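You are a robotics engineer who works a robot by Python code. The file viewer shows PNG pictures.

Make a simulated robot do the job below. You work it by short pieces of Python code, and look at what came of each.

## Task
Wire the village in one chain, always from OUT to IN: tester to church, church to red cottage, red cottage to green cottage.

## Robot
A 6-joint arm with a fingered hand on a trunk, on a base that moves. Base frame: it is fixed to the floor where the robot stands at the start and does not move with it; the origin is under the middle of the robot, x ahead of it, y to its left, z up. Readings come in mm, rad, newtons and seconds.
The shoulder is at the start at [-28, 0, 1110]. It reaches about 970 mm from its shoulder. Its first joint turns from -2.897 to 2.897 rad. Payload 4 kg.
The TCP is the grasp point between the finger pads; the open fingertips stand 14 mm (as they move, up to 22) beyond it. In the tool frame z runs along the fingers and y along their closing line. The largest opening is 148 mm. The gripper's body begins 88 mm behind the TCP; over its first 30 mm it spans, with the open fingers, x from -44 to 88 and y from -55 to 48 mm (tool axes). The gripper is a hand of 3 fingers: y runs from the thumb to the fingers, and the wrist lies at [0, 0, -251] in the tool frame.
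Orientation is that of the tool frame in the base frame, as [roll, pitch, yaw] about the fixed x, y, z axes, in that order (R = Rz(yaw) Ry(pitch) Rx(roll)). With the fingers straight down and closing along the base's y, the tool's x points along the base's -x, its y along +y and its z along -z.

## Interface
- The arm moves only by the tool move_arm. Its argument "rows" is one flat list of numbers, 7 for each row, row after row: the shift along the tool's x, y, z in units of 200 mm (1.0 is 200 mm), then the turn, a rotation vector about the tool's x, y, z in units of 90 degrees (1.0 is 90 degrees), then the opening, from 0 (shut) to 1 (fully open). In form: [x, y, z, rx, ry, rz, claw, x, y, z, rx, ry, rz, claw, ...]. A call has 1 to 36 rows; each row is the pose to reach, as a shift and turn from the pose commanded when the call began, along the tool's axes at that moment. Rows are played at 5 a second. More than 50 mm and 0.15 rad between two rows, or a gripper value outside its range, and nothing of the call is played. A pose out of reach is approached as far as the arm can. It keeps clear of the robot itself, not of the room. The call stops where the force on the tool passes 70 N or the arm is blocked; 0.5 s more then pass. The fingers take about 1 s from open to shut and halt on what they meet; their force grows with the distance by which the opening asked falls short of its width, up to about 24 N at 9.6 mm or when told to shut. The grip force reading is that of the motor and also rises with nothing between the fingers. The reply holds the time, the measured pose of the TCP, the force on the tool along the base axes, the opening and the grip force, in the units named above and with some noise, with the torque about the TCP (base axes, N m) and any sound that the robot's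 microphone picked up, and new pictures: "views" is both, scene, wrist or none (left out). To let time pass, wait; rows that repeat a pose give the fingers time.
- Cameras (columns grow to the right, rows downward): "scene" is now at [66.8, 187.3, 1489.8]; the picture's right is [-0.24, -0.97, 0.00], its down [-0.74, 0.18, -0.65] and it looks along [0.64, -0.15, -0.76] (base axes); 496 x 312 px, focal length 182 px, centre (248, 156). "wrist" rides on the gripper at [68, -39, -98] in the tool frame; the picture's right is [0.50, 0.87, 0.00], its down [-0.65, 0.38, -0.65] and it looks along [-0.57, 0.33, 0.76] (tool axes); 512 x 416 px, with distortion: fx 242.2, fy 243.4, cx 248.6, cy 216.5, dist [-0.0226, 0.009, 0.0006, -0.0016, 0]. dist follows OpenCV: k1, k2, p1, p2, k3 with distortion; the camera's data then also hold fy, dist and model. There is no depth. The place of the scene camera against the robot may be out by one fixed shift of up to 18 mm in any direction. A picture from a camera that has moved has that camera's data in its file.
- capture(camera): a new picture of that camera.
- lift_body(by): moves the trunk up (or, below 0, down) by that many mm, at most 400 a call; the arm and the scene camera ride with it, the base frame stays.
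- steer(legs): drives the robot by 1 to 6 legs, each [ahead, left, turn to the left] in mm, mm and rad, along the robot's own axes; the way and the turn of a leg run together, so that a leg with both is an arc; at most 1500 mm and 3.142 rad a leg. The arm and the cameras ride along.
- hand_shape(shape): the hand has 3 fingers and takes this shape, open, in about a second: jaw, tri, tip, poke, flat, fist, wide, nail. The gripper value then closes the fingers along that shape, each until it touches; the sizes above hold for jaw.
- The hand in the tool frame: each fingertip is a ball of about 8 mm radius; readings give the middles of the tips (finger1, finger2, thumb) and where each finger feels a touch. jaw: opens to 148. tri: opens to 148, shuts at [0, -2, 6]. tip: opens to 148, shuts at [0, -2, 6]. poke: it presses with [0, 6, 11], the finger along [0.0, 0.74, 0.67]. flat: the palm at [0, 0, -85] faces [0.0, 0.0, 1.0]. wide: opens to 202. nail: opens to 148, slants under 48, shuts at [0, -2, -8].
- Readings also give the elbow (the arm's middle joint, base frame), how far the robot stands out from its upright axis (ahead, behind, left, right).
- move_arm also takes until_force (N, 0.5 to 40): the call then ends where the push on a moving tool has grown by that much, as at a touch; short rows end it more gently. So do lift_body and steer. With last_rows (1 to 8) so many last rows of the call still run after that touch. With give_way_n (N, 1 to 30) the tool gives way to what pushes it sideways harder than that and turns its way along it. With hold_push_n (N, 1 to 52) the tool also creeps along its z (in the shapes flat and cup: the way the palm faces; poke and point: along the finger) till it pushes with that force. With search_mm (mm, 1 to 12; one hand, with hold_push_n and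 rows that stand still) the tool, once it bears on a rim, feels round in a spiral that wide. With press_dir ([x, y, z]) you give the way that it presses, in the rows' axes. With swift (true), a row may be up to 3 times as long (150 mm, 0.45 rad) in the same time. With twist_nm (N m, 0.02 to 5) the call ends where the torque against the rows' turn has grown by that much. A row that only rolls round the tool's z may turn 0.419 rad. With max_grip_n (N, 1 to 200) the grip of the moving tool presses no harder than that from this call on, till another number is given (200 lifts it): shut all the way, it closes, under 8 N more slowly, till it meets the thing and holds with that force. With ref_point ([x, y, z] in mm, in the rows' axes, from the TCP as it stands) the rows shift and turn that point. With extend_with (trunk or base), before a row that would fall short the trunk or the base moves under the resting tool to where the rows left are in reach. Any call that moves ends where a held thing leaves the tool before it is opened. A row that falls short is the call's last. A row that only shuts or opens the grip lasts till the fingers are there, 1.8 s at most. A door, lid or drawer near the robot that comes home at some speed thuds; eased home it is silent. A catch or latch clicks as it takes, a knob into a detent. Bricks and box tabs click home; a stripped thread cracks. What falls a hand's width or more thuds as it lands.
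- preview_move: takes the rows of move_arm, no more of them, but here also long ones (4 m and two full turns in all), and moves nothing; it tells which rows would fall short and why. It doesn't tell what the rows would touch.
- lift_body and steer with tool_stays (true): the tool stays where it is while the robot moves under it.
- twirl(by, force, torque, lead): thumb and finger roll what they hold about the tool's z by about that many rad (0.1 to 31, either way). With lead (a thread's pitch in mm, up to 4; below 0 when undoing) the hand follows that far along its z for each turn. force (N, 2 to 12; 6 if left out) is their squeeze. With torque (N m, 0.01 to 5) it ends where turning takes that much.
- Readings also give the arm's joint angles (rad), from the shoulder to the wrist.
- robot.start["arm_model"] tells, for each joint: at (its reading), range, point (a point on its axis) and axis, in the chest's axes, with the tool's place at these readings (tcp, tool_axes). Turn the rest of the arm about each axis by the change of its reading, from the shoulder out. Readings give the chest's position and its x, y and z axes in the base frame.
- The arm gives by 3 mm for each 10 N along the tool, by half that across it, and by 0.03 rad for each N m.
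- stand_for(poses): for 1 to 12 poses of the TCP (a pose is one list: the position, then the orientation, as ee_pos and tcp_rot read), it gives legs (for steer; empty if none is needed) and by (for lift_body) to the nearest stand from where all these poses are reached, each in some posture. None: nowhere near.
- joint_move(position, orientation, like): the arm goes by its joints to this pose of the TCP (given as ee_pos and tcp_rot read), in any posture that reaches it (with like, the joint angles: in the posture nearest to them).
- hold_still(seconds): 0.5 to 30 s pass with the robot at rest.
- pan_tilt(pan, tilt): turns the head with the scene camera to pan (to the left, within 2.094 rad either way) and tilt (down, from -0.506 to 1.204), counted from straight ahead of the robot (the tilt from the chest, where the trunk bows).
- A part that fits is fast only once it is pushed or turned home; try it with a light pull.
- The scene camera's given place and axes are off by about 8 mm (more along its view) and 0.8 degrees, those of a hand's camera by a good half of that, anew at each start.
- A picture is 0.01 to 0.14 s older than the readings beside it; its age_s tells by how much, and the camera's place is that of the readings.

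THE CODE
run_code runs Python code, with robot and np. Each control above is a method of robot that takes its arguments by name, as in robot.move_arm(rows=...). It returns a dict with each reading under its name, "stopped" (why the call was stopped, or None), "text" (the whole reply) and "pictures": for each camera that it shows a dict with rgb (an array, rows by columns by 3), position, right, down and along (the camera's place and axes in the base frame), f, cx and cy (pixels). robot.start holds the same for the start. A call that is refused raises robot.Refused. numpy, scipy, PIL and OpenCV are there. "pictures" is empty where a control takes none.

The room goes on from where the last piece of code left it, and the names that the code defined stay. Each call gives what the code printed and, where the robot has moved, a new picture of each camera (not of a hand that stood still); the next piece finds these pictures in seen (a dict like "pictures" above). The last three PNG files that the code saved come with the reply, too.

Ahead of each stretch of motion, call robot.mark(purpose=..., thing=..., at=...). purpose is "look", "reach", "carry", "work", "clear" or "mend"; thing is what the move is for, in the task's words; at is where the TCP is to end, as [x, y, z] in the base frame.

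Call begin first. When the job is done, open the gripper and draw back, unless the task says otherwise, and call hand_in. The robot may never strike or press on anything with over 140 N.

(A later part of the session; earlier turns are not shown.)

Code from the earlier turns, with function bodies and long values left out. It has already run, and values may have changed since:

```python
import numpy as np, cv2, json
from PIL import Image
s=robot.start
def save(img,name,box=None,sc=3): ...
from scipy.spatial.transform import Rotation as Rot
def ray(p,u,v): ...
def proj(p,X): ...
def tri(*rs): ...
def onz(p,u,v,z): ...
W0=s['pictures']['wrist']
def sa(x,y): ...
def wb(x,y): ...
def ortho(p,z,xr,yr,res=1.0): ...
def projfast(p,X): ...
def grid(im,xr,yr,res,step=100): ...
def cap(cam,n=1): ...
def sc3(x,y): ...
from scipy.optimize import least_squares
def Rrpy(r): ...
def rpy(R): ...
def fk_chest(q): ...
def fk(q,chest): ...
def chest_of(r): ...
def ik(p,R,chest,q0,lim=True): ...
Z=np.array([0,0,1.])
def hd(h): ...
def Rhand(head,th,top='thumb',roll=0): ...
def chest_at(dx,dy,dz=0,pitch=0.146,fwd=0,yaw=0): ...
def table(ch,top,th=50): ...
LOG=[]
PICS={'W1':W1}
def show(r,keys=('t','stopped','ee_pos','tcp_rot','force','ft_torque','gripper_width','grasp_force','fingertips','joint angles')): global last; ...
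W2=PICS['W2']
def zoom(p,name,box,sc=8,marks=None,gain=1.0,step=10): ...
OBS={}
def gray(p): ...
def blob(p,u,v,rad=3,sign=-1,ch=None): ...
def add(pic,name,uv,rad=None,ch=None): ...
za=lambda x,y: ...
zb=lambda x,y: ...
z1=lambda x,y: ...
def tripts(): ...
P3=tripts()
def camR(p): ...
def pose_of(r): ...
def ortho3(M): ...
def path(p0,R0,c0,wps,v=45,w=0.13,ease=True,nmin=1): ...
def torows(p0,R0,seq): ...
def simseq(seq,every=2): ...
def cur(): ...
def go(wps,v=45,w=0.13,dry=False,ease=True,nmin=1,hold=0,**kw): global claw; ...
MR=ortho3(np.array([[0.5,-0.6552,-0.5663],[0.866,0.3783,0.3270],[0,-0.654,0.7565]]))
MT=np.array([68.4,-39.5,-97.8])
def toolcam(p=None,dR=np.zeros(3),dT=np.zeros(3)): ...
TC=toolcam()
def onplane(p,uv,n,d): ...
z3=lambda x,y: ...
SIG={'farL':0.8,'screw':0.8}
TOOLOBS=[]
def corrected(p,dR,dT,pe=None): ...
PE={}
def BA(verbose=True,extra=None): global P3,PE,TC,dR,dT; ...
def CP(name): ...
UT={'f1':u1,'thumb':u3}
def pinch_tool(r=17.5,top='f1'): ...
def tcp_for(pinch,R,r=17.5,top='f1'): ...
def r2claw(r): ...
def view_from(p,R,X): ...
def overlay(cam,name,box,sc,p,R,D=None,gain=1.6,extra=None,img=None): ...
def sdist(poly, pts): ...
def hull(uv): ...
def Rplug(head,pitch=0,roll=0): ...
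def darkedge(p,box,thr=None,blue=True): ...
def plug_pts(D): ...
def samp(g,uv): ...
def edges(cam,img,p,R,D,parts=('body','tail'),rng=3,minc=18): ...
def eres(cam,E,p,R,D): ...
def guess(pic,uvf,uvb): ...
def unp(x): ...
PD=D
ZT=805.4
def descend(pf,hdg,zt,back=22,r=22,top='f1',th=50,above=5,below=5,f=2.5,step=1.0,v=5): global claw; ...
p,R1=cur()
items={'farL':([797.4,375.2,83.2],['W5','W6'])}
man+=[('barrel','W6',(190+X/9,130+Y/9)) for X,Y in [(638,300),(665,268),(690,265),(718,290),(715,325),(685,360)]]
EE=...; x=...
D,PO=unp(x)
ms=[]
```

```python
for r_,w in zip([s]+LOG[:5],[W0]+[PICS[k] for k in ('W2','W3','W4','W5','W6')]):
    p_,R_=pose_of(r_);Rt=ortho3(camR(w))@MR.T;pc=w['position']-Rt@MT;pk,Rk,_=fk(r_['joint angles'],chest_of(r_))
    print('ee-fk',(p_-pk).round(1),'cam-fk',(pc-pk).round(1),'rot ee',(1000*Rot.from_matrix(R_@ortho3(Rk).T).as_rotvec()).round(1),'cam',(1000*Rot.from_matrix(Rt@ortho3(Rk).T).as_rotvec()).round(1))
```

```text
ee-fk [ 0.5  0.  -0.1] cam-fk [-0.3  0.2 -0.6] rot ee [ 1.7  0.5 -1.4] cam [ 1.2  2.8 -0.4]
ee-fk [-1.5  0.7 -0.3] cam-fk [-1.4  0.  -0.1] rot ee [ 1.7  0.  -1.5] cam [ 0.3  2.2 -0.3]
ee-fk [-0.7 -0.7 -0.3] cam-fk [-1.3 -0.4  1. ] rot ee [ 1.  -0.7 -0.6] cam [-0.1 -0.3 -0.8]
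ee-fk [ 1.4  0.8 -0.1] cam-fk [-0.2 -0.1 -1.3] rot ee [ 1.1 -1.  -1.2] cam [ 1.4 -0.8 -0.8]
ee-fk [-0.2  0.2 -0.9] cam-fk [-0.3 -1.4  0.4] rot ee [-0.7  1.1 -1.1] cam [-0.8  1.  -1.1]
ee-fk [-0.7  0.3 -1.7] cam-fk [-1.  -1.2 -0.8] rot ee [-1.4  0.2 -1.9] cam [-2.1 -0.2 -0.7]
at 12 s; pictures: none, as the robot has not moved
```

```python
def fuse(r_,w):
    p_,R_=pose_of(r_);Rt=ortho3(camR(w))@MR.T;pc=w['position']-Rt@MT;pk,Rk,_=fk(r_['joint angles'],chest_of(r_))
    return 0.38*p_+0.38*pc+0.24*(pk+np.array([-.4,0,-.3])),Rot.from_matrix([R_,Rt]).mean().as_matrix()
def setpose(w,r_):
    tp,tR=fuse(r_,w);M=tR@MR;w.update(tp=tp,tR=tR,position=tp+tR@MT,right=M[:,0],down=M[:,1],along=M[:,2],rd={k:v for k,v in r_.items() if k!='pictures'})
for k,r_ in zip(('W1','W2','W3','W4','W5','W6'),[s]+LOG[:5]): setpose(PICS[k],r_)
def shot(name,n=6):
    w=cap('wrist',n);setpose(w,last);PICS[name]=w;return w
TOOLOBS.append((np.array([-22.7,13.2,5.9]),0,252.07,0.7));TOOLOBS.append((np.array([-19.2,10.9,6.1]),0,190+553/9,0.7))
for k in [k for k in OBS if k[1]=='farL']: del OBS[k]
PLUGS={'farL':dict(x=[801,379,83.3],pics=['W3','W5','W6','W2'],man={}),'nearR':dict(x=[451,-192.5,-90.5],pics=['W1','W2'],man={}),'farR':dict(x=[737,-159.3,-96.8],pics=['W1','W2'],man={})}
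PEDGE={}
for k,pic,uv in man: PLUGS['farL']['man'].setdefault(pic,[]).append((k,np.array(uv)))
for (k,pic),E in EE.items(): PEDGE[(k,pic)]=E
for k,pics,xx,zz in (('farL',['W3'],[797.43,375.19,83.19],811.73),('nearR',['W1','W2'],[450.97,-192.48,-90.53],811.73),('farR',['W1','W2'],[732.82,-159.53,-96.8],811.73)):
    for pic in pics: PEDGE[(k,pic)]=edges(CP(pic),PICS[pic],np.array([xx[0],xx[1],zz]),Rplug(xx[2]),PD,parts=('body',),rng=2)
TOUCH=[(799.0,0.8)]
SOCK=['tester','grIN','grOUT','chIN','chOUT','redIN','redOUT']
def FULL(verbose=True,extra=None):
    global dR,dT,P3,PE,TC,PD,ZT,ZS
    pics=sorted({k[0] for k in OBS}|{k[1] for k in PEDGE});cnt={}
    for (p,n) in OBS: cnt[n]=cnt.get(n,0)+1
    names=sorted(n for n in cnt if cnt[n]>1);ni={n:i for i,n in enumerate(names)};pl=sorted({k[0] for k in PEDGE})
    X0=np.array([P3[n] if n in P3 else tri(*[ray(CP(p),*uv) for (p,m),uv in OBS.items() if m==n])[0] for n in names])
    by={p:[(n,uv) for (q,n),uv in OBS.items() if q==p and n in ni] for p in pics};n0=6+6*len(pics);n1_=n0+3*len(names)
    def un(x):
        y=x[n1_:];D=dict(PD,L=y[1],W=y[2],H=y[3],rc=y[4],Lb=y[5],rb=y[6])
        return x[:3]*0.005,x[3:6]*3,x[6:n0].reshape(-1,6)*np.array([.4,.4,.4,.0008,.0008,.0008]),x[n0:n1_].reshape(-1,3),y[0],D,y[7:].reshape(-1,3)
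    cache={}
    def f(x,det=False):
        a,b,pe,X,zt,D,PP=un(x);res=[x[:n0]];Dd={};cams={}
        for i,p in enumerate(pics):
            c=cams[p]=corrected(PICS[p],a,b,pe[i])
            if not by[p]: continue
            e=projfast(c,X[[ni[n] for n,_ in by[p]]])-np.array([uv for _,uv in by[p]])
            res.append((e/np.array([SIG.get(n,0.25) for n,_ in by[p]])[:,None]).ravel());Dd[p]={n:tuple(np.round(e[j],1).tolist()) for j,(n,_) in enumerate(by[p])}
        for (k,p),E in PEDGE.items():
            q=PP[pl.index(k)];i=pics.index(p);key=(k,p,x[:6].tobytes(),pe[i].tobytes(),q.tobytes(),x[n1_:n1_+7].tobytes())
            if key not in cache: cache[key]=eres(cams[p],E,np.array([q[0],q[1],zt+D['H']/2]),Rplug(q[2]),D)
            e=cache[key];res.append(e/(0.5 if len(E)>50 or len(E)<10 else 1.0));Dd[(k,p)]=(round(float(e.mean()),2),round(float(e.std()),2))
        tc=toolcam(dR=a,dT=b)
        t=np.array([(projfast(tc,P)[0,k]-val)/sg for P,k,val,sg in TOOLOBS]);res.append(t);Dd['tool']=t.round(1)
        zs=np.array([X[ni[n],2] for n in SOCK if n in ni])
        ex=np.r_[[(zt-z)/sg for z,sg in TOUCH],(D['W']-D['H'])/.3,(zs-zs.mean())/.5]
        if extra: ex=np.r_[ex,extra({n:X[ni[n]] for n in names},a,b)]
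        res.append(ex);Dd['extra']=ex.round(1)
        return Dd if det else np.concatenate(res)
    x0=np.r_[dR/.005,dT/3,np.concatenate([PE.get(p,np.zeros(6))/np.array([.4,.4,.4,.0008,.0008,.0008]) for p in pics]),X0.ravel(),ZT,[PD[k] for k in('L','W','H','rc','Lb','rb')],np.concatenate([PLUGS[k]['x'] for k in pl])]
    o=least_squares(f,x0,loss='soft_l1',f_scale=2,max_nfev=25)
    dR,dT,pe,X,ZT,PD,PP=un(o.x);P3={n:X[ni[n]] for n in names};PE={p:pe[i] for i,p in enumerate(pics)};TC=toolcam(dR=dR,dT=dT)
    for k,q in zip(pl,PP): PLUGS[k]['x']=q
    sd=np.sqrt(np.diag(np.linalg.inv(o.jac.T@o.jac)))
    print('dR',dR.round(4).tolist(),(sd[:3]*.005).round(4).tolist(),'dT',dT.round(2),(sd[3:6]*3).round(2),'cost',round(o.cost,1),'ZT',round(ZT,1),{k:round(float(v),2) for k,v in PD.items()})
    for k in pl: print(k,np.round(PLUGS[k]['x'],1))
    for n in names:
        if verbose or n in SOCK: print(n,P3[n].round(1),sd[n0+3*ni[n]:][:3].round(1))
    if verbose:
        for k,v in f(o.x,True).items(): print(k,v)
        print({p:PE[p][:3].round(1).tolist() for p in PE})
import time;t0=time.time();ZT=800.;FULL();print(time.time()-t0)
```

```text
dR [-0.0082, 0.0034, -0.0032] [0.0022, 0.0025, 0.0026] dT [-4.51 -0.2   2.52] [1.97 1.45 1.41] cost 15.3 ZT 799.3 {'L': 30.1, 'W': 12.99, 'H': 12.93, 'rc': 3.4, 'Lb': 8.88, 'rb': 2.48, 'Ls': 10.0, 'rs0': 3.5, 'rs1': 2.3}
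farL [800.4 379.9  83.2]
farR [ 735.8 -158.1  -96.5]
nearR [ 452.8 -191.   -90.6]
chBL [ 787.8 -251.4  815.7] [3.1 1.2 3. ]
chBR [ 790.5 -364.6  819.8] [3.1 1.4 3.1]
chIN [ 788.  -282.3  837.7] [2.2 1.2 1.9]
chOUT [ 791.5 -336.2  837.7] [2.3 1.3 1.9]
chWL [ 794.  -278.8  887.6] [3.  1.1 2.6]
chWR [ 796.8 -338.9  887.7] [3.1 1.2 2.8]
chWT [ 791.6 -308.7  974. ] [3.  1.1 2.3]
grIN [ 778.  -127.7  837.8] [1.9 1.  1.8]
grOUT [ 781.8 -181.4  837.7] [2.1 1.1 1.8]
grWL [ 781.3 -124.5  891.2] [1.9 0.9 1.7]
grWR [ 785.3 -184.8  890.8] [3.  1.3 2.5]
grWT [ 783.9 -154.2  926.3] [2.9 1.3 2.2]
redBL [ 797.8 -407.7  814.6] [3.2 1.5 3.2]
screw [777.   71.2 814.4] [5.1 4.1 6.5]
teBL [771.1  54.7 812. ] [2.6 1.6 2.9]
teBR [774.5 -61.1 818. ] [2.1 1.  2.1]
teTL [769.4  52.3 898.5] [2.6 1.5 2.3]
teTR [775.4 -61.  899. ] [2.1 0.9 1.8]
tester [770.5  -4.9 837.8] [1.9 1.1 1.8]
W1 {'chOUT': (-0.1, -0.0), 'chIN': (-0.1, 0.0), 'grOUT': (-0.1, 0.1), 'grIN': (-0.1, -0.0), 'chWR': (-0.0, -0.0), 'chWL': (-0.0, -0.0), 'chWT': (-0.0, -0.0), 'grWR': (0.1, 0.2), 'grWL': (0.1, 0.1), 'grWT': (0.0, 0.1), 'chBL': (-0.1, -0.1), 'chBR': (0.1, 0.1), 'teBR': (0.1, -0.1), 'teTR': (0.1, 0.0), 'redBL': (-0.1, -0.0)}
W2 {'chOUT': (0.1, 0.0), 'chIN': (0.0, -0.0), 'tester': (-0.1, 0.1), 'grOUT': (0.0, -0.1), 'grIN': (-0.0, -0.0), 'chWR': (0.0, 0.0), 'chWL': (0.0, 0.0), 'chWT': (0.0, 0.0), 'grWR': (-0.1, -0.1), 'grWL': (-0.0, -0.0), 'grWT': (-0.0, -0.1), 'chBL': (0.1, 0.0), 'chBR': (-0.1, -0.1), 'teBR': (0.2, -0.3), 'teTR': (-0.1, 0.1), 'teTL': (-0.1, 0.3), 'redBL': (0.0, 0.0), 'teBL': (0.1, -0.1), 'screw': (0.1, -0.2)}
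W3 {'tester': (0.0, -0.1), 'grIN': (0.0, -0.0), 'grWL': (-0.0, 0.0), 'teBR': (-0.0, 0.4), 'teTR': (-0.0, -0.1), 'teTL': (-0.0, -0.1), 'teBL': (0.0, 0.1), 'screw': (0.0, 0.1)}
('farL', 'W5') (-0.0, 0.08)
('farL', 'W6') (0.01, 0.11)
('farL', 'W4') (0.01, 0.1)
('farL', 'W3') (-0.17, 0.12)
('nearR', 'W1') (-0.05, 0.14)
('nearR', 'W2') (-0.0, 0.09)
('farR', 'W1') (-0.15, 0.11)
('farR', 'W2') (-0.05, 0.09)
tool [-0.2 -0.1  0.3]
extra [ 0.4  0.2  0.1  0.2 -0.1 -0.1 -0.1]
{'W1': [-0.2, 0.2, 0.1], 'W2': [0.1, -0.1, -0.2], 'W3': [0.2, -0.1, 0.0], 'W4': [-0.2, 0.1, -0.0], 'W5': [-0.1, 0.0, -0.1], 'W6': [0.2, -0.1, 0.1]}
6.244796991348267
at 12 s; pictures: none, as the robot has not moved
```

```python
W6=PICS['W6'];p0=W6['tp']+PE['W6'][:3];R0=W6['tR']
q=PLUGS['farL']['x'];a=hd(q[2]);pin=np.array([q[0],q[1],808.5])-a*23.3
now=p0+R0@pinch_tool(22);print('now',now.round(1),'aim',pin.round(1))
pin[2]=now[2]
seq=[]
for t,r_ in ((.35,21.7),(.7,21),(1,20),(1,18.5)):
    seq.append((tcp_for(now+(pin-now)*t,R0,r_),R0,r2claw(r_)))
pe_=tcp_for(pin,R0,18)-Z*0.3
seq+=[(pe_,R0,r2claw(15)),(pe_,R0,r2claw(12)),(pe_,R0,r2claw(12)),(pe_,R0,r2claw(12))]
robot.mark(purpose='reach',thing='left plug of the far cable',at=[float(v) for v in pe_])
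r=robot.move_arm(rows=torows(p0,R0,seq));claw=r2claw(12);show(r)
shot('W7');overlay(CP('W7'),'a.png',(190,130,330,250),9,np.array([q[0],q[1],ZT+6.5]),Rplug(q[2]),gain=1.4);
```

```text
now [795.5 352.6 809.4] aim [797.6 356.8 808.5]
t: 14.0
ee_pos: [799.2, 357.9, 821.1]
tcp_rot: [2.597, -0.73, 2.192]
force: [0.2, -0.8, 1.6]
mean force: [-0.03, -0.05, 0.68]
ft_torque: [0.05, 0.0, -0.04]
gripper_width: 14.9
grasp_force: 12.6
shape: jaw
fingertips: [[1.6, 1.8, -2.2], [-10.0, 8.9, 3.8], [-0.1, -13.5, 5.3]]
touch: [[-2.3, 2.6, 6.9], [-6.7, 3.3, 3.7], [-1.7, -7.5, 4.6]]
joint angles: [-0.316, 1.117, 0.0, 1.07, 1.194, 0.805, -0.977]
elbow: [515.5, 72.4, 1186.9]
joints allow a turn about the tool's z of: [3.84, -1.92]
trunk travel left (down, up): [-261.0, 56.0]
robot x, y, heading: [194.7, -39.5, -0.0]
stands out: [657.0, 287.0, 414.0, 260.0]
chest position: [134.8, -40.0, 1113.8]
chest axes: [[0.9893, 0.0023, -0.146], [-0.0023, 1.0, 0.0001], [0.146, 0.0003, 0.9893]]
head pan, tilt: [-0.237, 0.859]
at 14 s; pictures: scene, wrist, a.png
```

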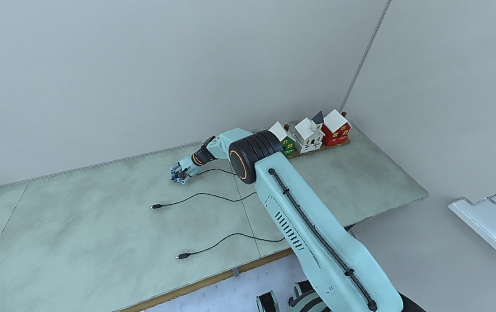

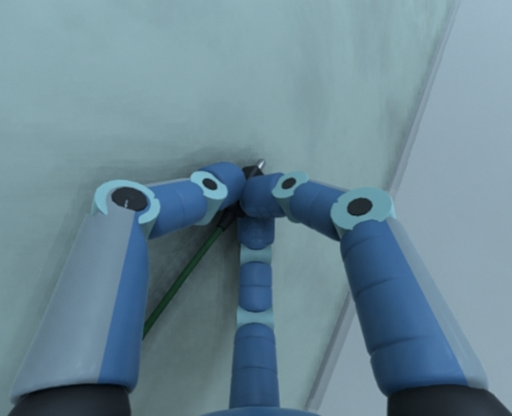

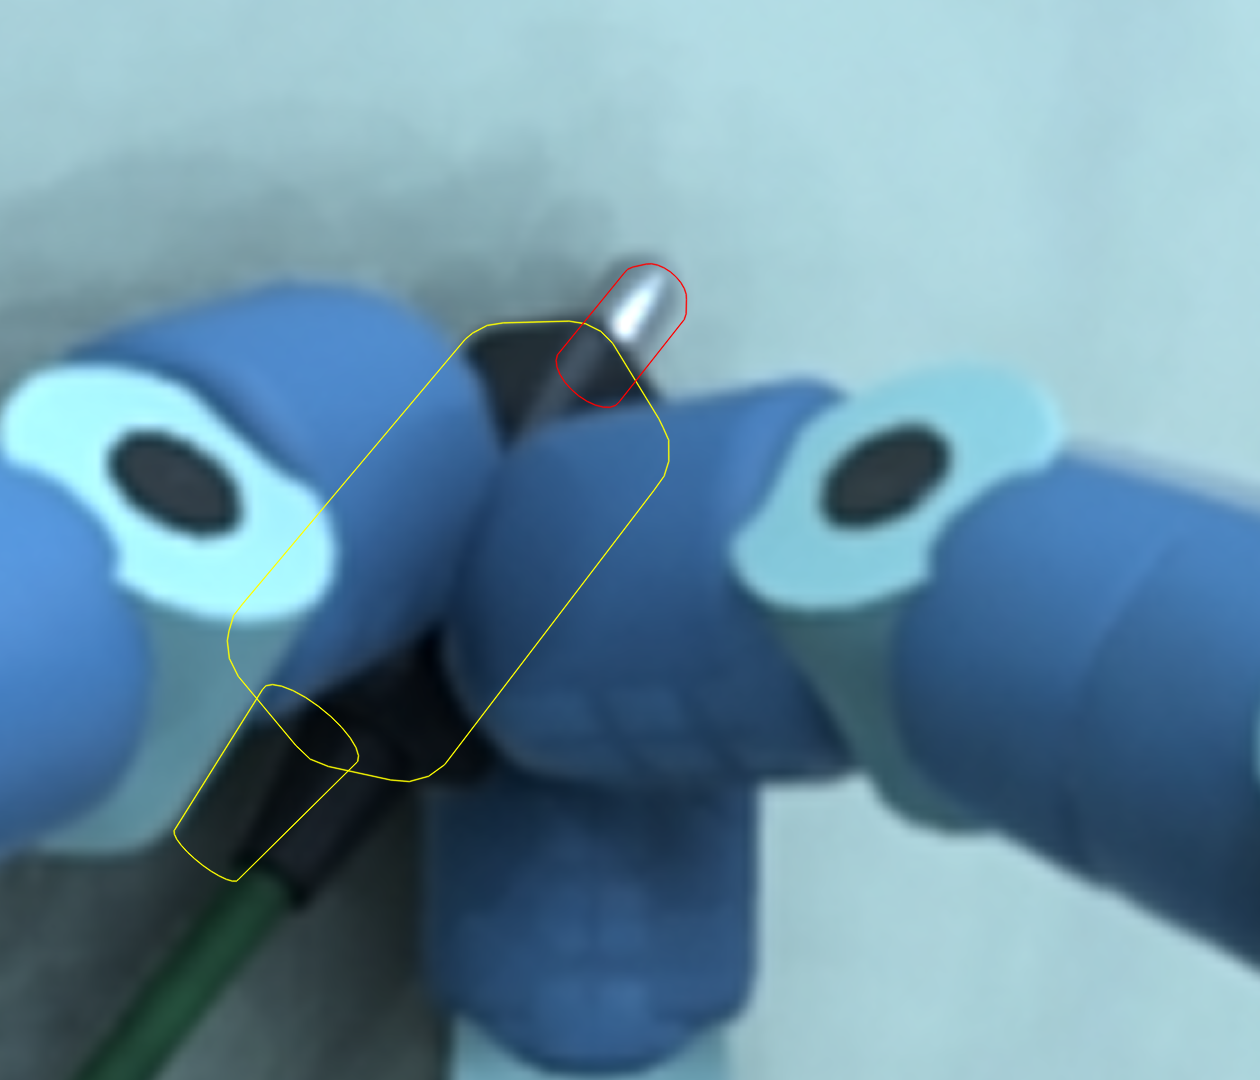

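```python
W7=PICS['W7'];tips=np.array(last['fingertips']);tch=np.array(last['touch'])
tp,tR=W7['tp'],W7['tR']
print('tips w',(tp+tips@tR.T).round(1).tolist(),'\ntouch w',(tp+tch@tR.T).round(1).tolist())
nl=np.array([-.5,.866,0]);mid=(tips[1]+tips[2])/2;print('plane offset',mid@nl,((tch[1]+tch[2])/2)@nl)
tipuv=(190+655/9,130+277/9);tailuv=(190+268/9,130+880/9)
for d in (-1,0.5,2):
    A=onplane(TC,tipuv,nl,d);B=onplane(TC,tailuv,nl,d);dd=(A-B)/np.linalg.norm(A-B)
    print(d,A.round(1),B.round(1),'len',np.linalg.norm(A-B).round(1),'world',(tp+tR@A).round(1),(tp+tR@B).round(1),'pitch',np.degrees(np.arcsin((tR@dd)[2])).round(1),'pinch behind tip',((A-mid)@dd).round(1),'off axis',np.linalg.norm(np.cross(mid-A,dd)).round(1))
zoom(W7,'a.png',(210,150,290,240),12,gain=3.0);
```

```text
tips w [[799.6, 357.6, 823.6], [811.6, 356.7, 814.8], [787.3, 359.0, 811.8]] 
touch w [[802.8, 362.3, 815.5], [805.1, 357.4, 814.9], [793.3, 358.8, 813.5]]
plane offset 0.5332000000000001 0.28140000000000004
-1 [ 7.4  3.1 34.9] [-15.3 -10.   -8.8] len 51.0 world [801.6 389.8 804.4] [795.8 339.7 812.1] pitch -8.7 pinch behind tip 33.0 off axis 4.3
0.5 [ 6.1  4.1 37.9] [-17.1  -9.3  -6.9] len 52.1 world [803.3 391.5 802. ] [797.4 340.3 809.9] pitch -8.7 pinch behind tip 35.2 off axis 6.1
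2 [ 4.8  5.1 40.9] [-18.9  -8.6  -4.9] len 53.3 world [805.  393.2 799.6] [798.9 340.8 807.7] pitch -8.7 pinch behind tip 37.4 off axis 8.3
at 14 s; pictures: a.png
```

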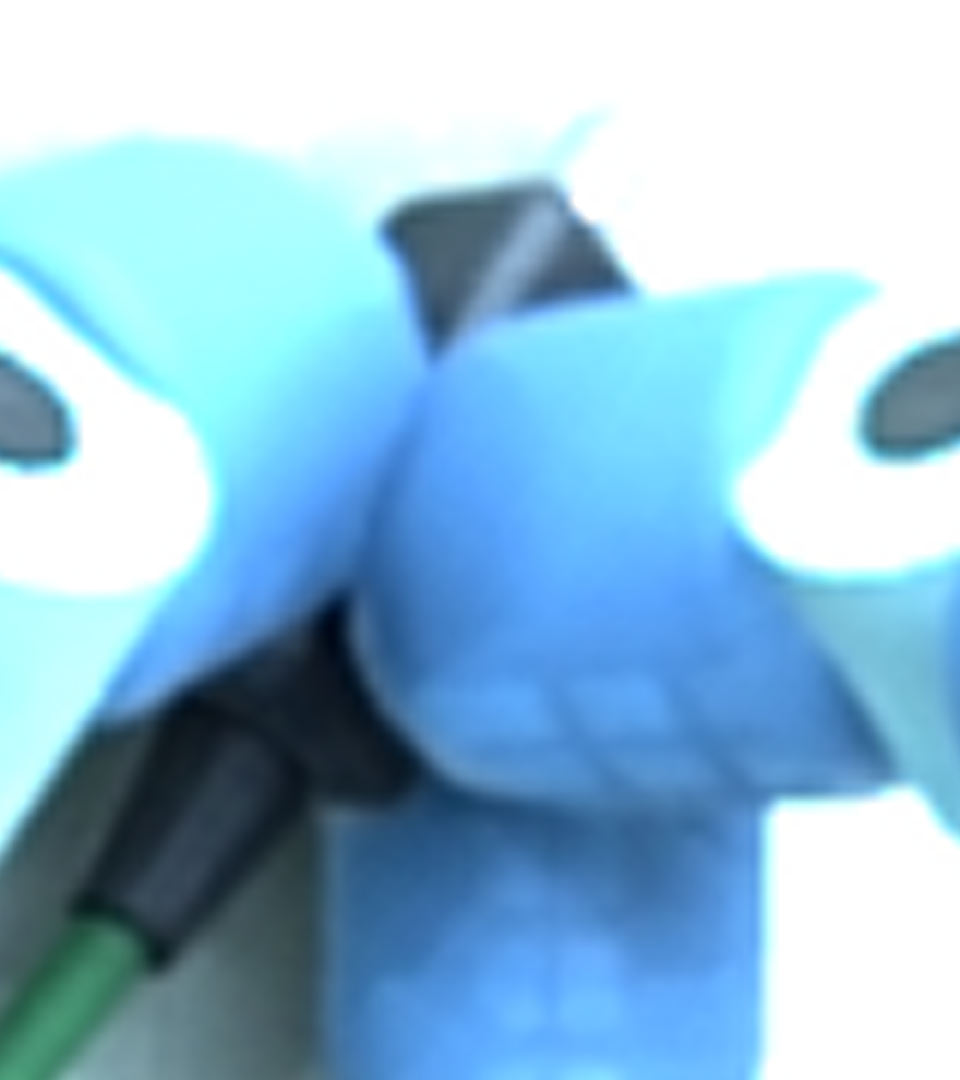

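```python
robot.mark(purpose='carry',thing='left plug of the far cable, to the tester OUT',at=[735,-8,850])
p0,R0=cur()
go([(p0+Z*35,R0,claw)],v=9)
shot('W8');zoom(PICS['W8'],'a.png',(190,130,330,250),9,gain=1.8);
```

```text
t: 15.8
ee_pos: [798.7, 358.8, 855.5]
tcp_rot: [2.597, -0.73, 2.192]
force: [0.7, 0.4, -0.3]
ft_torque: [-0.02, 0.02, 0.02]
gripper_width: 14.9
grasp_force: 17.1
shape: jaw
fingertips: [[0.1, 0.2, -1.5], [-11.4, 6.7, 3.8], [-1.1, -13.9, 5.0]]
touch: [[-4.2, -0.2, 5.7], [-8.1, 2.3, 4.4], [-2.5, -9.2, 4.4]]
joint angles: [-0.321, 1.047, 0.0, 1.108, 1.166, 0.813, -0.934]
elbow: [510.4, 64.4, 1215.1]
joints allow a turn about the tool's z of: [3.84, -2.094]
trunk travel left (down, up): [-261.0, 56.0]
robot x, y, heading: [194.7, -39.5, -0.0]
stands out: [656.0, 287.0, 413.0, 260.0]
chest position: [134.9, -39.9, 1113.8]
chest axes: [[0.9893, 0.0023, -0.146], [-0.0024, 1.0, 0.0], [0.146, 0.0004, 0.9893]]
head pan, tilt: [-0.237, 0.859]
at 16 s; pictures: scene, wrist, a.png
```

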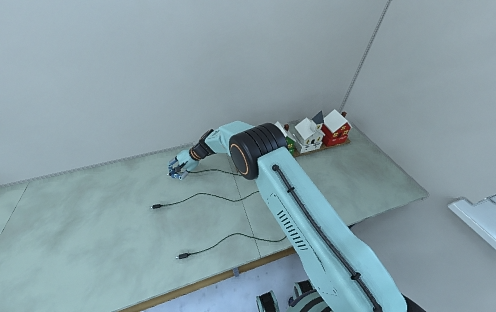

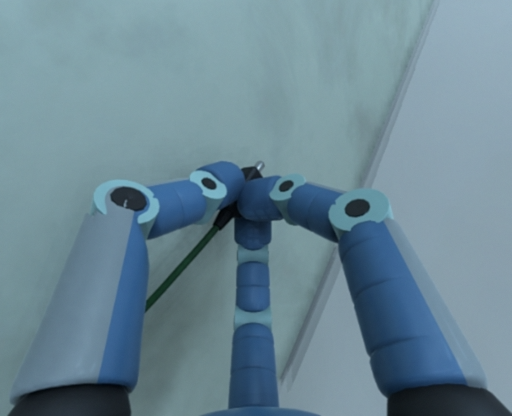

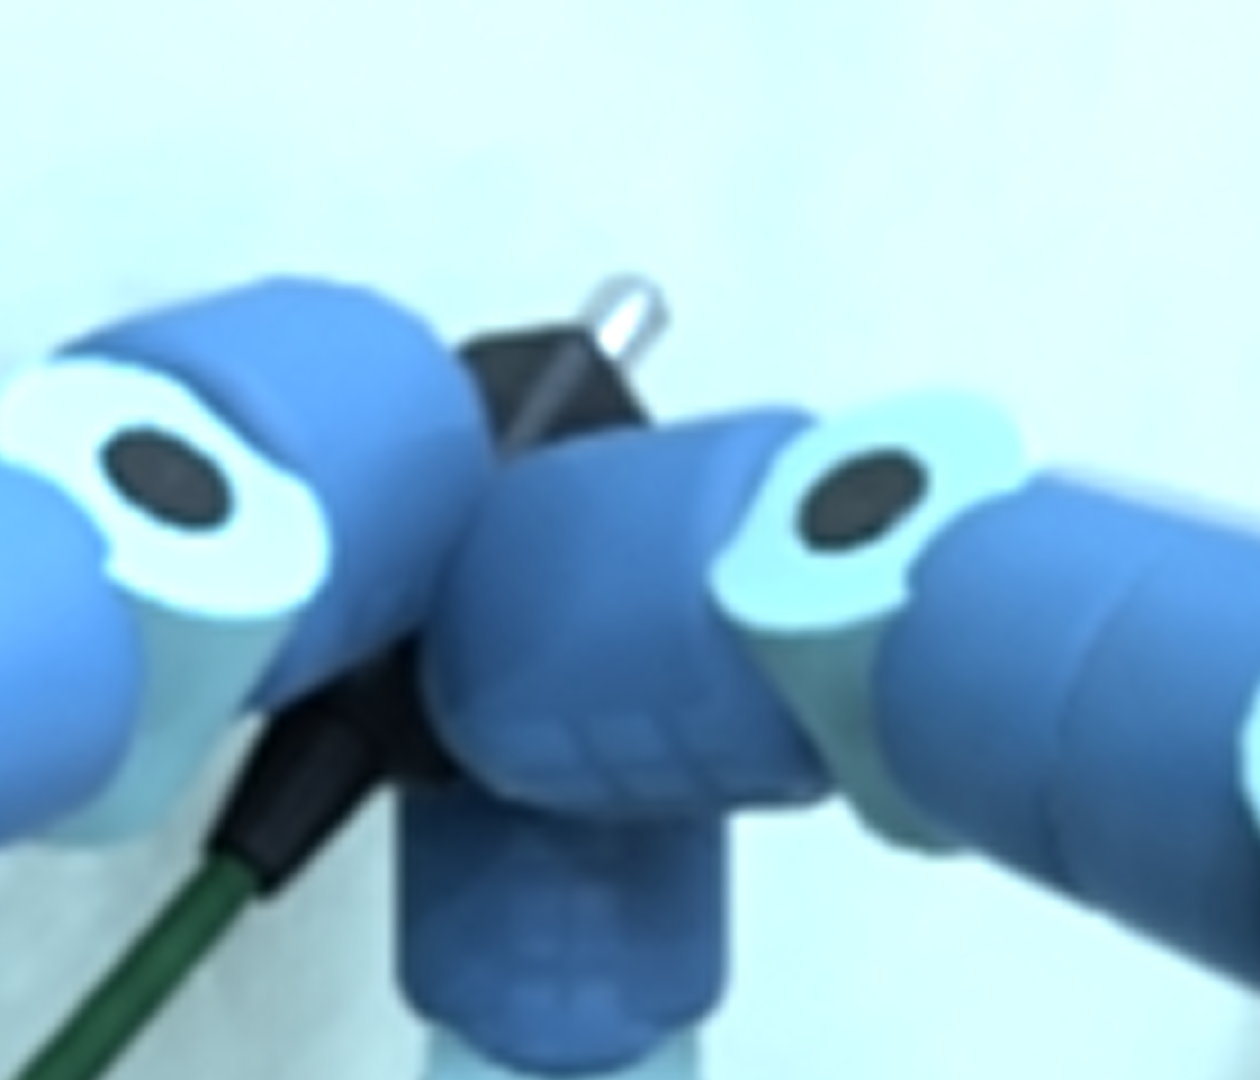

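```python
q=PLUGS['farL']['x'];pp=np.array([q[0],q[1],ZT+PD['H']/2]);RR=Rplug(q[2])
for it in range(3):
    ET={pic:edges(CP(pic),PICS[pic],pp,RR,PD,parts=('tail',),rng=2,minc=8) for pic in('W5','W6')}
    ET['W6']+=[('tail',np.array([200+X/12,145+Y/12])) for X,Y in [(185,912),(262,974)]];ET['W5']+=[('tail',np.array([205+X/16,135+Y/16])) for X,Y in [(190,925)]]
    o=least_squares(lambda y:np.concatenate([eres(CP(pic),E,pp,RR,dict(PD,Ls=y[0],rs0=y[1],rs1=y[2])) for pic,E in ET.items()]),[PD['Ls'],PD['rs0'],PD['rs1']])
    PD.update(Ls=o.x[0],rs0=o.x[1],rs1=o.x[2]);print(o.x,o.cost,[len(e) for e in ET.values()])
def fit_hand(pic,p,R,man=(),top='f1',verbose=True,usecon=True,sgn=1.0):
    w=PICS[pic];tips=np.array(w['rd']['fingertips']);i,j=(1,2) if top=='f1' else (0,1)
    nl=np.cross([0,0,1.],UT[top]);mid=(tips[i]+tips[j])/2
    for it in range(4):
        E=edges(TC,w,p,R,PD,rng=3 if it<2 else 1.5,minc=12)+bedges(TC,w,p,R,rng=2.5 if it<2 else 1.2)+list(man)
        def f(y):
            R_=Rot.from_rotvec(y[3:]/30).as_matrix()@R;p_=p+y[:3]
            c=[((mid-p_)@R_[:,1])/1.0,(R_[:,0]@nl)/np.radians(4*sgn),(R_[:,2]@nl)/np.radians(5)] if usecon else []
            return np.r_[eres(TC,E,p_,R_,PD)/0.4,c]
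        o=least_squares(f,np.zeros(6),loss='soft_l1',f_scale=1.5);R=Rot.from_rotvec(o.x[3:]/30).as_matrix()@R;p=p+o.x[:3]
    sd=np.sqrt(np.diag(np.linalg.inv(o.jac.T@o.jac)))
    ax=R[:,0]
    if verbose: print('front',p.round(1),'tip',(p+ax*PD['Lb']).round(1),'lean',np.degrees(np.arctan2(ax[2],ax@UT[top])).round(1),'skew',np.degrees(np.arcsin(ax@nl)).round(1),'roll',np.degrees(np.arcsin(R[:,2]@nl)).round(1),'pinch in plug',((mid-p)@R).round(1),'sd',sd[:3].round(1),np.degrees(sd[3:]/30).round(1),'cost',round(o.cost,1),len(E))
    return p,R,E
def bedges(cam,img,p,R,rng=2):
    # barrel outline: a darker rim against a lighter ground
    g=img['rgbf'].mean(2);P=plug_pts(PD);H={k:hull(projfast(cam,p+P[k]@R.T)) for k in P};h=H['barrel']
    e=np.roll(h,-1,0)-h;l=np.linalg.norm(e,axis=1);cum=np.r_[0,np.cumsum(l)];ts=np.arange(0,cum[-1],1.0)
    i=np.searchsorted(cum,ts,'right')-1;q=h[i]+e[i]*((ts-cum[i])/l[i])[:,None];n=np.stack([e[i,1],-e[i,0]],1)/l[i,None];n*=np.sign(((q-h.mean(0))*n).sum(1))[:,None]
    ss=np.arange(-rng-1,rng+1.01,0.25);G=samp(g,q[:,None]+ss[None,:,None]*n[:,None]);dG=G[:,4:]-G[:,:-4];sc=ss[2:-2];out=[]
    for j in np.where(sdist(H['body'],q)>1.5)[0]:
        m=int(np.argmax(dG[j]))
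        if dG[j,m]<6 or m<1 or m>len(sc)-2: continue
        w=np.clip(dG[j,max(0,m-3):m+4]-0.6*dG[j,m],0,None);out.append(('barrel',q[j]+n[j]*(w@sc[max(0,m-3):m+4])/w.sum()))
    return out
def hand_guess(tipuv,tailuv,top='f1',d=-1.5):
    nl=np.cross([0,0,1.],UT[top]);A=onplane(TC,tipuv,nl,d);B=onplane(TC,tailuv,nl,d);ax=(A-B)/np.linalg.norm(A-B)
    zz=UT[top]-ax*(ax@UT[top]);zz/=np.linalg.norm(zz);return A-ax*PD['Lb'],np.stack([ax,np.cross(zz,ax),zz],1)
hp,hR=hand_guess((190+637/9,130+298/9),(190+238/9,130+868/9))
mt=[('tail',np.array([190+X/9,130+Y/9])) for X,Y in [(208,858),(268,900)]]
fit_hand('W8',hp,hR,mt,usecon=False)
hp,hR,E=fit_hand('W8',hp,hR,mt)
overlay(TC,'a.png',(205,150,285,240),12,hp,hR,img=PICS['W8'],extra=[uv for _,uv in E],gain=2);
```

```text
[9.768 4.127 2.559] 0.32698645547842425 [11, 31]
[9.728 4.123 2.569] 0.27763588644647696 [12, 31]
[9.719 4.131 2.565] 0.274968590447477 [12, 31]
front [ 1.8  0.3 27. ] tip [ 6.2  2.7 34.3] lean 55.4 skew -0.7 roll -1.1 pinch in plug [-23.7  -0.5   5.5] sd [0.3 0.2 0.6] [1.1 1.1 1.9] cost 5.8 65
front [ 1.8  0.3 27.1] tip [ 6.2  2.7 34.4] lean 55.4 skew -0.7 roll -0.5 pinch in plug [-23.7  -0.4   5.5] sd [0.3 0.2 0.6] [1.1 1.1 1.9] cost 5.6 63
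at 16 s; pictures: a.png
```

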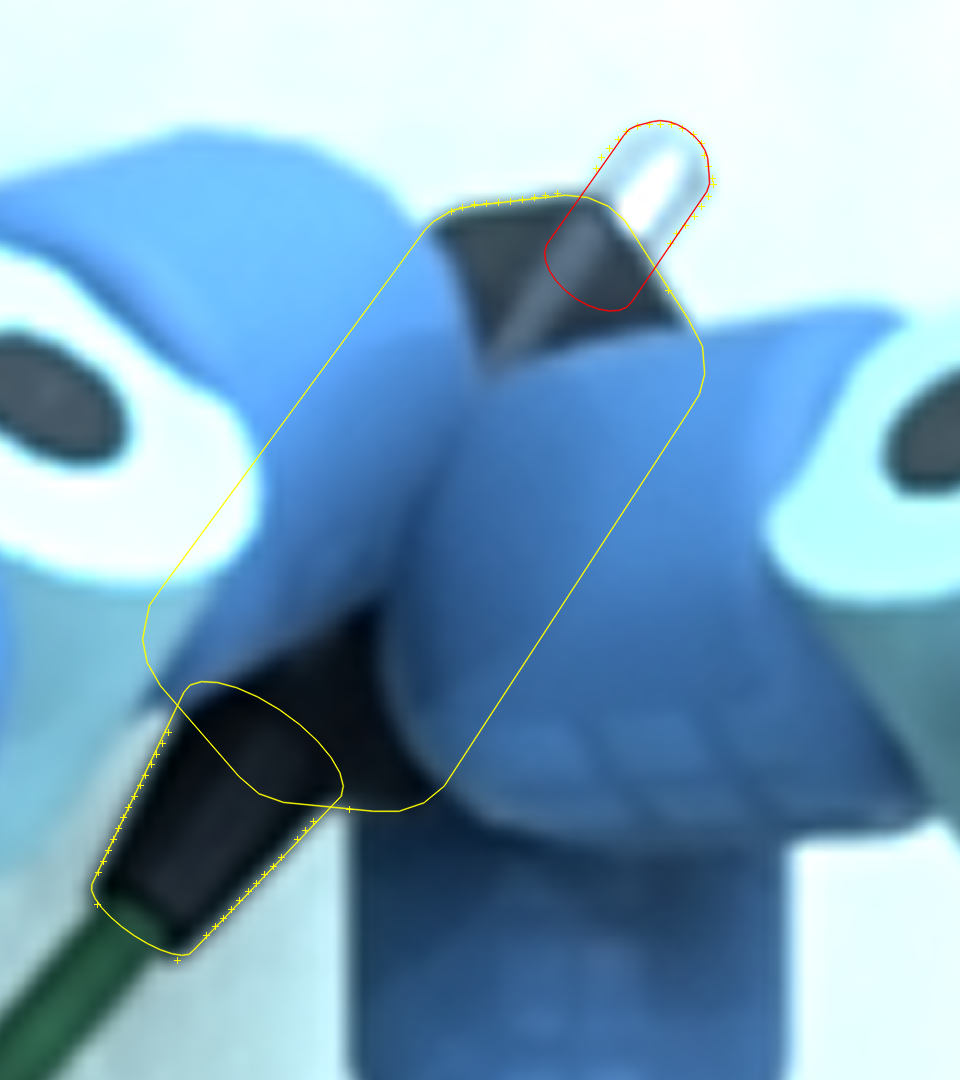

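```python
HS=3.6;aS=hd(HS)
def hand_for(tip,head=None,pitch=0):
    Rw=Rplug(HS if head is None else head,pitch);Rt=Rw@hR.T
    return np.array(tip,float)-Rt@(hp+hR[:,0]*PD['Lb']),Rt
def jsim(qs,qh,n=11):
    ch=chest_of(last)
    for t in np.linspace(0,1,n):
        q=qs+(qh-qs)*t;p,R,pts=fk(q,ch);print(round(t,1),'tcp',p.round(),'tip',(p+R@(hp+hR[:,0]*9)).round(),'axis',(R@hR[:,0]).round(2),'up',(R@hR[:,2]).round(2),'cam',(p+R@MT).round(),'wrist',pts[5].round())
ch=chest_of(last);qs=np.array(last['joint angles'])
pT,RT=hand_for(P3['tester']-aS*55+Z*25)
qh,e=ik(pT,RT,ch,[0,.7,0,2.1,0,-.8,1.0]);print(pT,qh,e);jsim(qs,qh)
p0,R0=cur();q2,e=ik(np.array([745,290,925.]),Rhand(65,50,'f1'),ch,qs);print(q2);jsim(q2,qh)
```

```text
[683.568 -10.803 876.776] [-0.051  0.577  0.     2.421  0.001 -0.969  1.049] 2.1067167205185492e-13
0.0 tcp [798. 359. 855.] tip [801. 390. 838.] axis [ 0.1   0.99 -0.09] up [0.   0.09 1.  ] cam [725. 317. 947.] wrist [ 776.  167. 1015.]
0.1 tcp [801. 300. 816.] tip [808. 327. 794.] axis [ 0.28  0.92 -0.26] up [0.12 0.24 0.96] cam [731. 289. 919.] wrist [ 759.  144. 1007.]
0.2 tcp [800. 239. 789.] tip [810. 260. 763.] axis [ 0.44  0.8  -0.4 ] up [0.22 0.34 0.92] cam [734. 256. 895.] wrist [ 739.  121. 1002.]
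0.3 tcp [794. 178. 773.] tip [808. 194. 745.] axis [ 0.58  0.66 -0.49] up [0.29 0.39 0.87] cam [734. 219. 876.] wrist [715.  99. 998.]
0.4 tcp [785. 122. 768.] tip [803. 133. 740.] axis [ 0.69  0.51 -0.51] up [0.33 0.41 0.85] cam [731. 181. 865.] wrist [689.  77. 995.]
0.5 tcp [775.  74. 773.] tip [796.  80. 745.] axis [ 0.79  0.37 -0.49] up [0.34 0.4  0.85] cam [725. 146. 863.] wrist [659.  57. 995.]
0.6 tcp [763.  35. 785.] tip [786.  39. 759.] axis [ 0.87  0.26 -0.42] up [0.31 0.38 0.87] cam [714. 115. 869.] wrist [627.  37. 996.]
0.7 tcp [748.   8. 802.] tip [774.   9. 779.] axis [ 0.93  0.18 -0.33] up [0.26 0.33 0.91] cam [699.  90. 884.] wrist [593.  20. 999.]
0.8 tcp [731.  -9. 824.] tip [759.  -8. 804.] axis [ 0.97  0.12 -0.22] up [0.18 0.25 0.95] cam [679.  73. 905.] wrist [ 556.    4. 1004.]
0.9 tcp [709. -14. 849.] tip [740. -13. 832.] axis [ 0.99  0.09 -0.1 ] up [0.09 0.15 0.99] cam [654.  61. 933.] wrist [ 518.  -11. 1010.]
1.0 tcp [684. -11. 877.] tip [716.  -8. 863.] axis [1.   0.06 0.  ] up [0. 0. 1.] cam [622.  54. 965.] wrist [ 478.  -23. 1019.]
[-0.301  0.649  0.     1.737  1.637  0.571 -1.25 ]
0.0 tcp [745. 290. 925.] tip [757. 318. 908.] axis [ 0.41  0.91 -0.09] up [0.03 0.09 1.  ] cam [ 662.  274. 1018.] wrist [ 664.  116. 1086.]
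0.1 tcp [728. 234. 878.] tip [741. 258. 855.] axis [ 0.5   0.81 -0.29] up [0.19 0.23 0.96] cam [658. 244. 982.] wrist [ 650.   99. 1074.]
0.2 tcp [714. 176. 844.] tip [728. 194. 817.] axis [ 0.58  0.68 -0.44] up [0.3  0.32 0.9 ] cam [655. 211. 950.] wrist [ 635.   82. 1063.]
0.3 tcp [703. 119. 823.] tip [718. 131. 794.] axis [ 0.66  0.52 -0.53] up [0.38 0.38 0.84] cam [654. 175. 924.] wrist [ 619.   67. 1053.]
0.4 tcp [696.  68. 813.] tip [713.  74. 783.] axis [ 0.74  0.37 -0.56] up [0.41 0.41 0.81] cam [653. 140. 907.] wrist [ 601.   51. 1045.]
0.5 tcp [693.  25. 812.] tip [713.  28. 784.] axis [ 0.81  0.24 -0.53] up [0.41 0.42 0.81] cam [654. 109. 898.] wrist [ 583.   37. 1037.]
0.6 tcp [692.  -6. 818.] tip [716.  -7. 792.] axis [ 0.88  0.14 -0.45] up [0.37 0.4  0.84] cam [654.  83. 898.] wrist [ 563.   23. 1031.]
0.7 tcp [694. -25. 829.] tip [720. -27. 805.] axis [ 0.93  0.09 -0.35] up [0.3  0.36 0.88] cam [653.  66. 906.] wrist [ 543.   10. 1026.]
0.8 tcp [694. -31. 843.] tip [723. -33. 822.] axis [ 0.97  0.06 -0.23] up [0.2  0.29 0.94] cam [648.  56. 921.] wrist [ 522.   -2. 1023.]
0.9 tcp [691. -26. 859.] tip [722. -26. 842.] axis [ 0.99  0.06 -0.11] up [0.09 0.17 0.98] cam [638.  53. 941.] wrist [ 500.  -13. 1020.]
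1.0 tcp [684. -11. 877.] tip [716.  -8. 863.] axis [1.   0.06 0.  ] up [0. 0. 1.] cam [622.  54. 965.] wrist [ 478.  -23. 1019.]
at 16 s; pictures: none, as the robot has not moved
```

```python
xr=(380,880);yr=(-260,480)
im=np.vstack([grid(ortho(CP('W3'),801,(560,880),yr,0.6),(560,880),yr,0.6,50),grid(ortho(CP('W2'),801,(560,880),yr,0.6),(560,880),yr,0.6,50)])
Image.fromarray(im).save('a.png')
pts=[(318,511),(380,508),(440,497),(490,480),(540,460),(578,452),(620,460),(665,480),(700,500),(735,519),(755,523),(790,515),(830,498),(870,487),(922,484)]
Wp=np.array([onz(CP('W3'),x/2.5-.5,y/2.5-.5,802.5) for x,y in pts]);print(Wp.round().tolist(),np.linalg.norm(np.diff(Wp,axis=0),axis=1).sum())
```

```text
[[741.0, -120.0, 802.0], [745.0, -88.0, 802.0], [743.0, -54.0, 802.0], [737.0, -24.0, 802.0], [727.0, 7.0, 802.0], [725.0, 31.0, 802.0], [735.0, 60.0, 802.0], [755.0, 94.0, 802.0], [776.0, 125.0, 802.0], [799.0, 158.0, 802.0], [806.0, 178.0, 802.0], [805.0, 210.0, 802.0], [795.0, 246.0, 802.0], [791.0, 286.0, 802.0], [798.0, 346.0, 802.0]] 492.2127881977581
at 16 s; pictures: a.png
```

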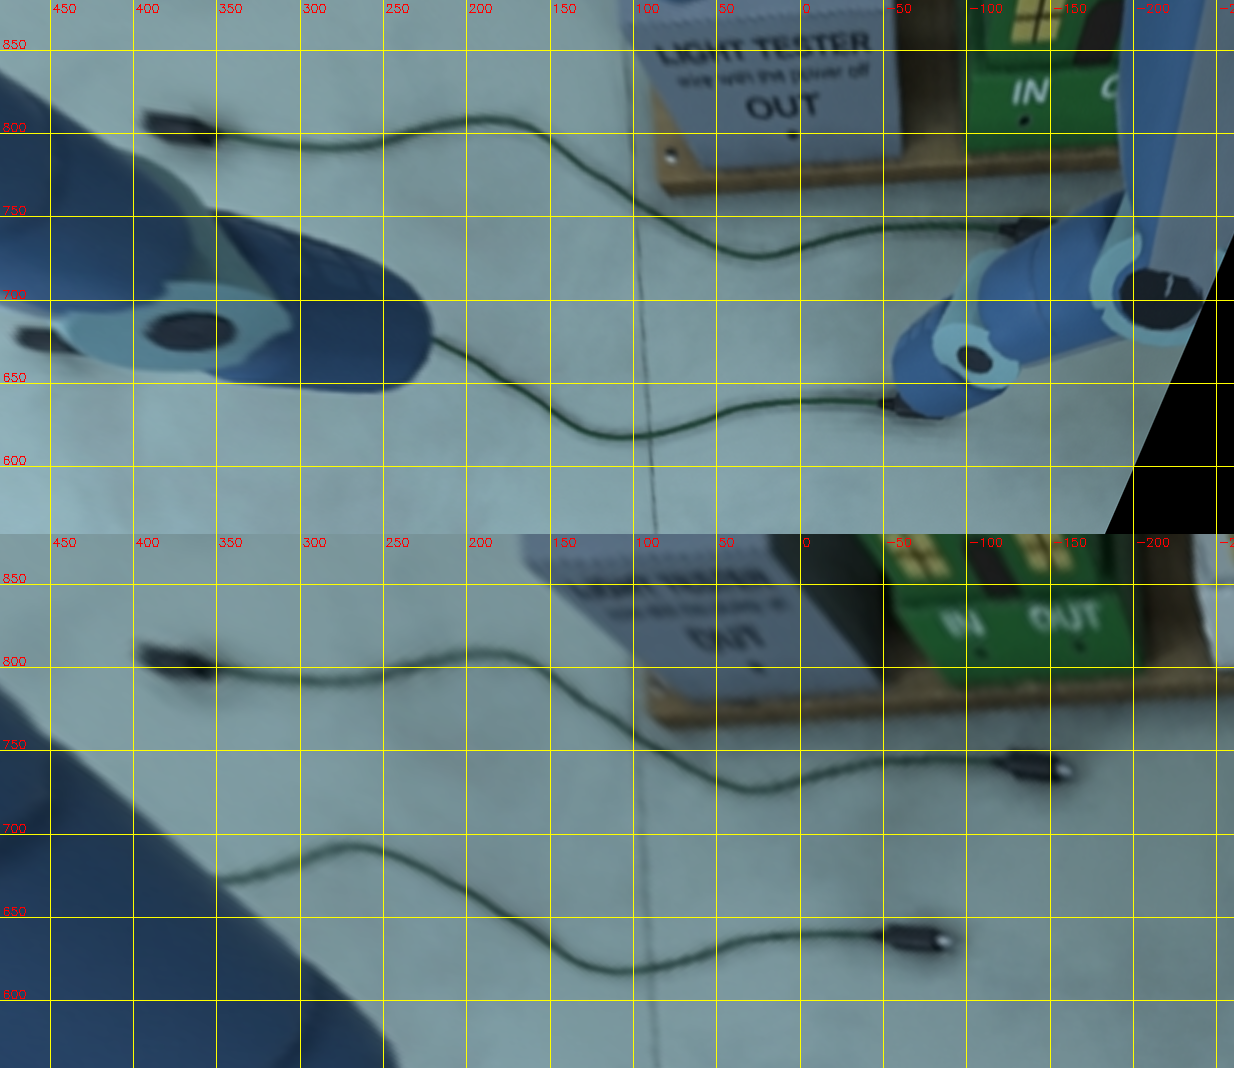

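```python
wps=[(np.array([715,285,1020.]),Rhand(75,48,'f1'),claw),(np.array([605,165,1145.]),Rhand(58,42,'f1'),claw),(np.array([525,55,1195.]),Rhand(42,35,'f1'),claw)]
sq=go(wps,dry=True)
print(view_from(wps[-1][0],wps[-1][1],[[736,-158,806],[700,-92,806],[770,-5,838]]))
print([round(float(np.linalg.norm(p+R@(hp-hR[:,0]*40)-np.array([741,-118,806])))) for p,R,c in sq])
```

```text
0 [793. 355. 869.] [-0.32  1.    0.    1.17  1.18  0.8  -0.94] 0.0 wrist [ 769.  164. 1029.]
2 [759. 326. 945.] [-0.31  0.73  0.    1.47  1.21  0.74 -0.95] 0.0 wrist [ 723.  139. 1109.]
4 [ 718.  288. 1015.] [-0.29  0.48  0.    1.7   1.19  0.71 -0.9 ] 0.0 wrist [ 671.  107. 1183.]
6 [ 672.  242. 1077.] [-0.27  0.22  0.    1.91  1.1   0.65 -0.72] 0.0 wrist [ 606.   75. 1253.]
8 [ 622.  186. 1130.] [-0.22 -0.04  0.    2.07  0.93  0.65 -0.48] 0.0 wrist [ 539.   37. 1314.]
10 [ 573.  123. 1169.] [-0.14 -0.28  0.    2.18  0.71  0.7  -0.17] 0.0 wrist [ 475.   -1. 1363.]
12 [ 531.   63. 1192.] [-0.01 -0.46  0.    2.23  0.56  0.82  0.01] 0.0 wrist [ 425.  -36. 1397.]
13 [ 525.   55. 1195.] [ 0.01 -0.48  0.    2.23  0.55  0.84  0.02] 0.0 wrist [ 418.  -41. 1401.]
14 every row is in reach
fingertips at the last pose, as now bent (base frame): [[523.0, 55.0, 1198.0], [530.0, 45.0, 1189.0], [514.0, 63.0, 1188.0]]
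[[235.374 237.303]
 [224.285 213.214]
 [261.09  179.298]]
[461, 452, 445, 440, 437, 436, 437, 440, 444, 450, 457, 465, 472, 474]
at 16 s; pictures: scene, wrist
```

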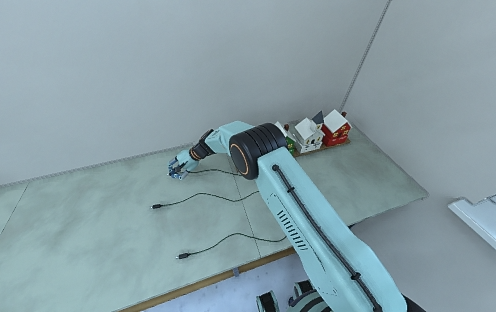

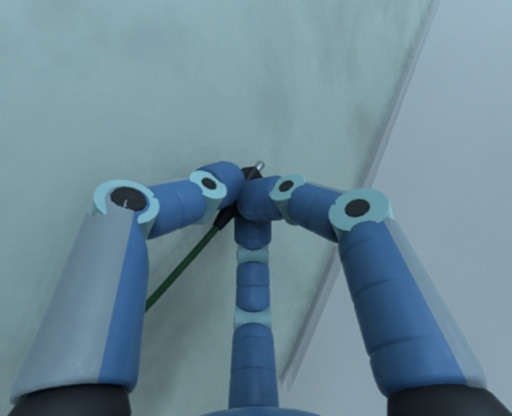

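```python
wps=[(np.array([715,285,1020.]),Rhand(75,50,'f1'),claw),(np.array([610,165,1140.]),Rhand(58,47,'f1'),claw),(np.array([530,55,1195.]),Rhand(38,45,'f1'),claw)]
print(view_from(wps[-1][0],wps[-1][1],[[736,-158,806],[700,-92,806],[770,-5,838]]))
go(wps,v=42)
shot('W9');save(PICS['W9']['rgb'],'a.png',None,2.5)
```

```text
[[219.484 250.758]
 [204.738 228.113]
 [236.662 188.706]]
t: 19.3
ee_pos: [532.0, 54.7, 1195.7]
tcp_rot: [2.679, -0.656, 1.344]
force: [0.2, 0.8, -0.1]
ft_torque: [-0.01, -0.02, 0.04]
gripper_width: 15.0
grasp_force: 17.8
shape: jaw
fingertips: [[0.1, 0.2, -1.5], [-11.1, 5.8, 4.0], [-0.1, -12.6, 4.9]]
touch: [[-3.2, -1.8, 4.9], [-9.3, 2.2, 4.6], [-1.8, -8.6, 4.6]]
joint angles: [0.073, -0.532, 0.0, 2.347, 0.812, 0.719, -0.185]
elbow: [58.5, -30.0, 1470.6]
joints allow a turn about the tool's z of: [3.142, -2.793]
trunk travel left (down, up): [-261.0, 56.0]
robot x, y, heading: [194.7, -39.5, -0.0]
stands out: [358.0, 287.0, 350.0, 260.0]
chest position: [134.9, -39.9, 1113.8]
chest axes: [[0.9893, 0.0023, -0.146], [-0.0024, 1.0, 0.0], [0.146, 0.0003, 0.9893]]
head pan, tilt: [-0.237, 0.859]
at 19 s; pictures: scene, wrist, a.png
```

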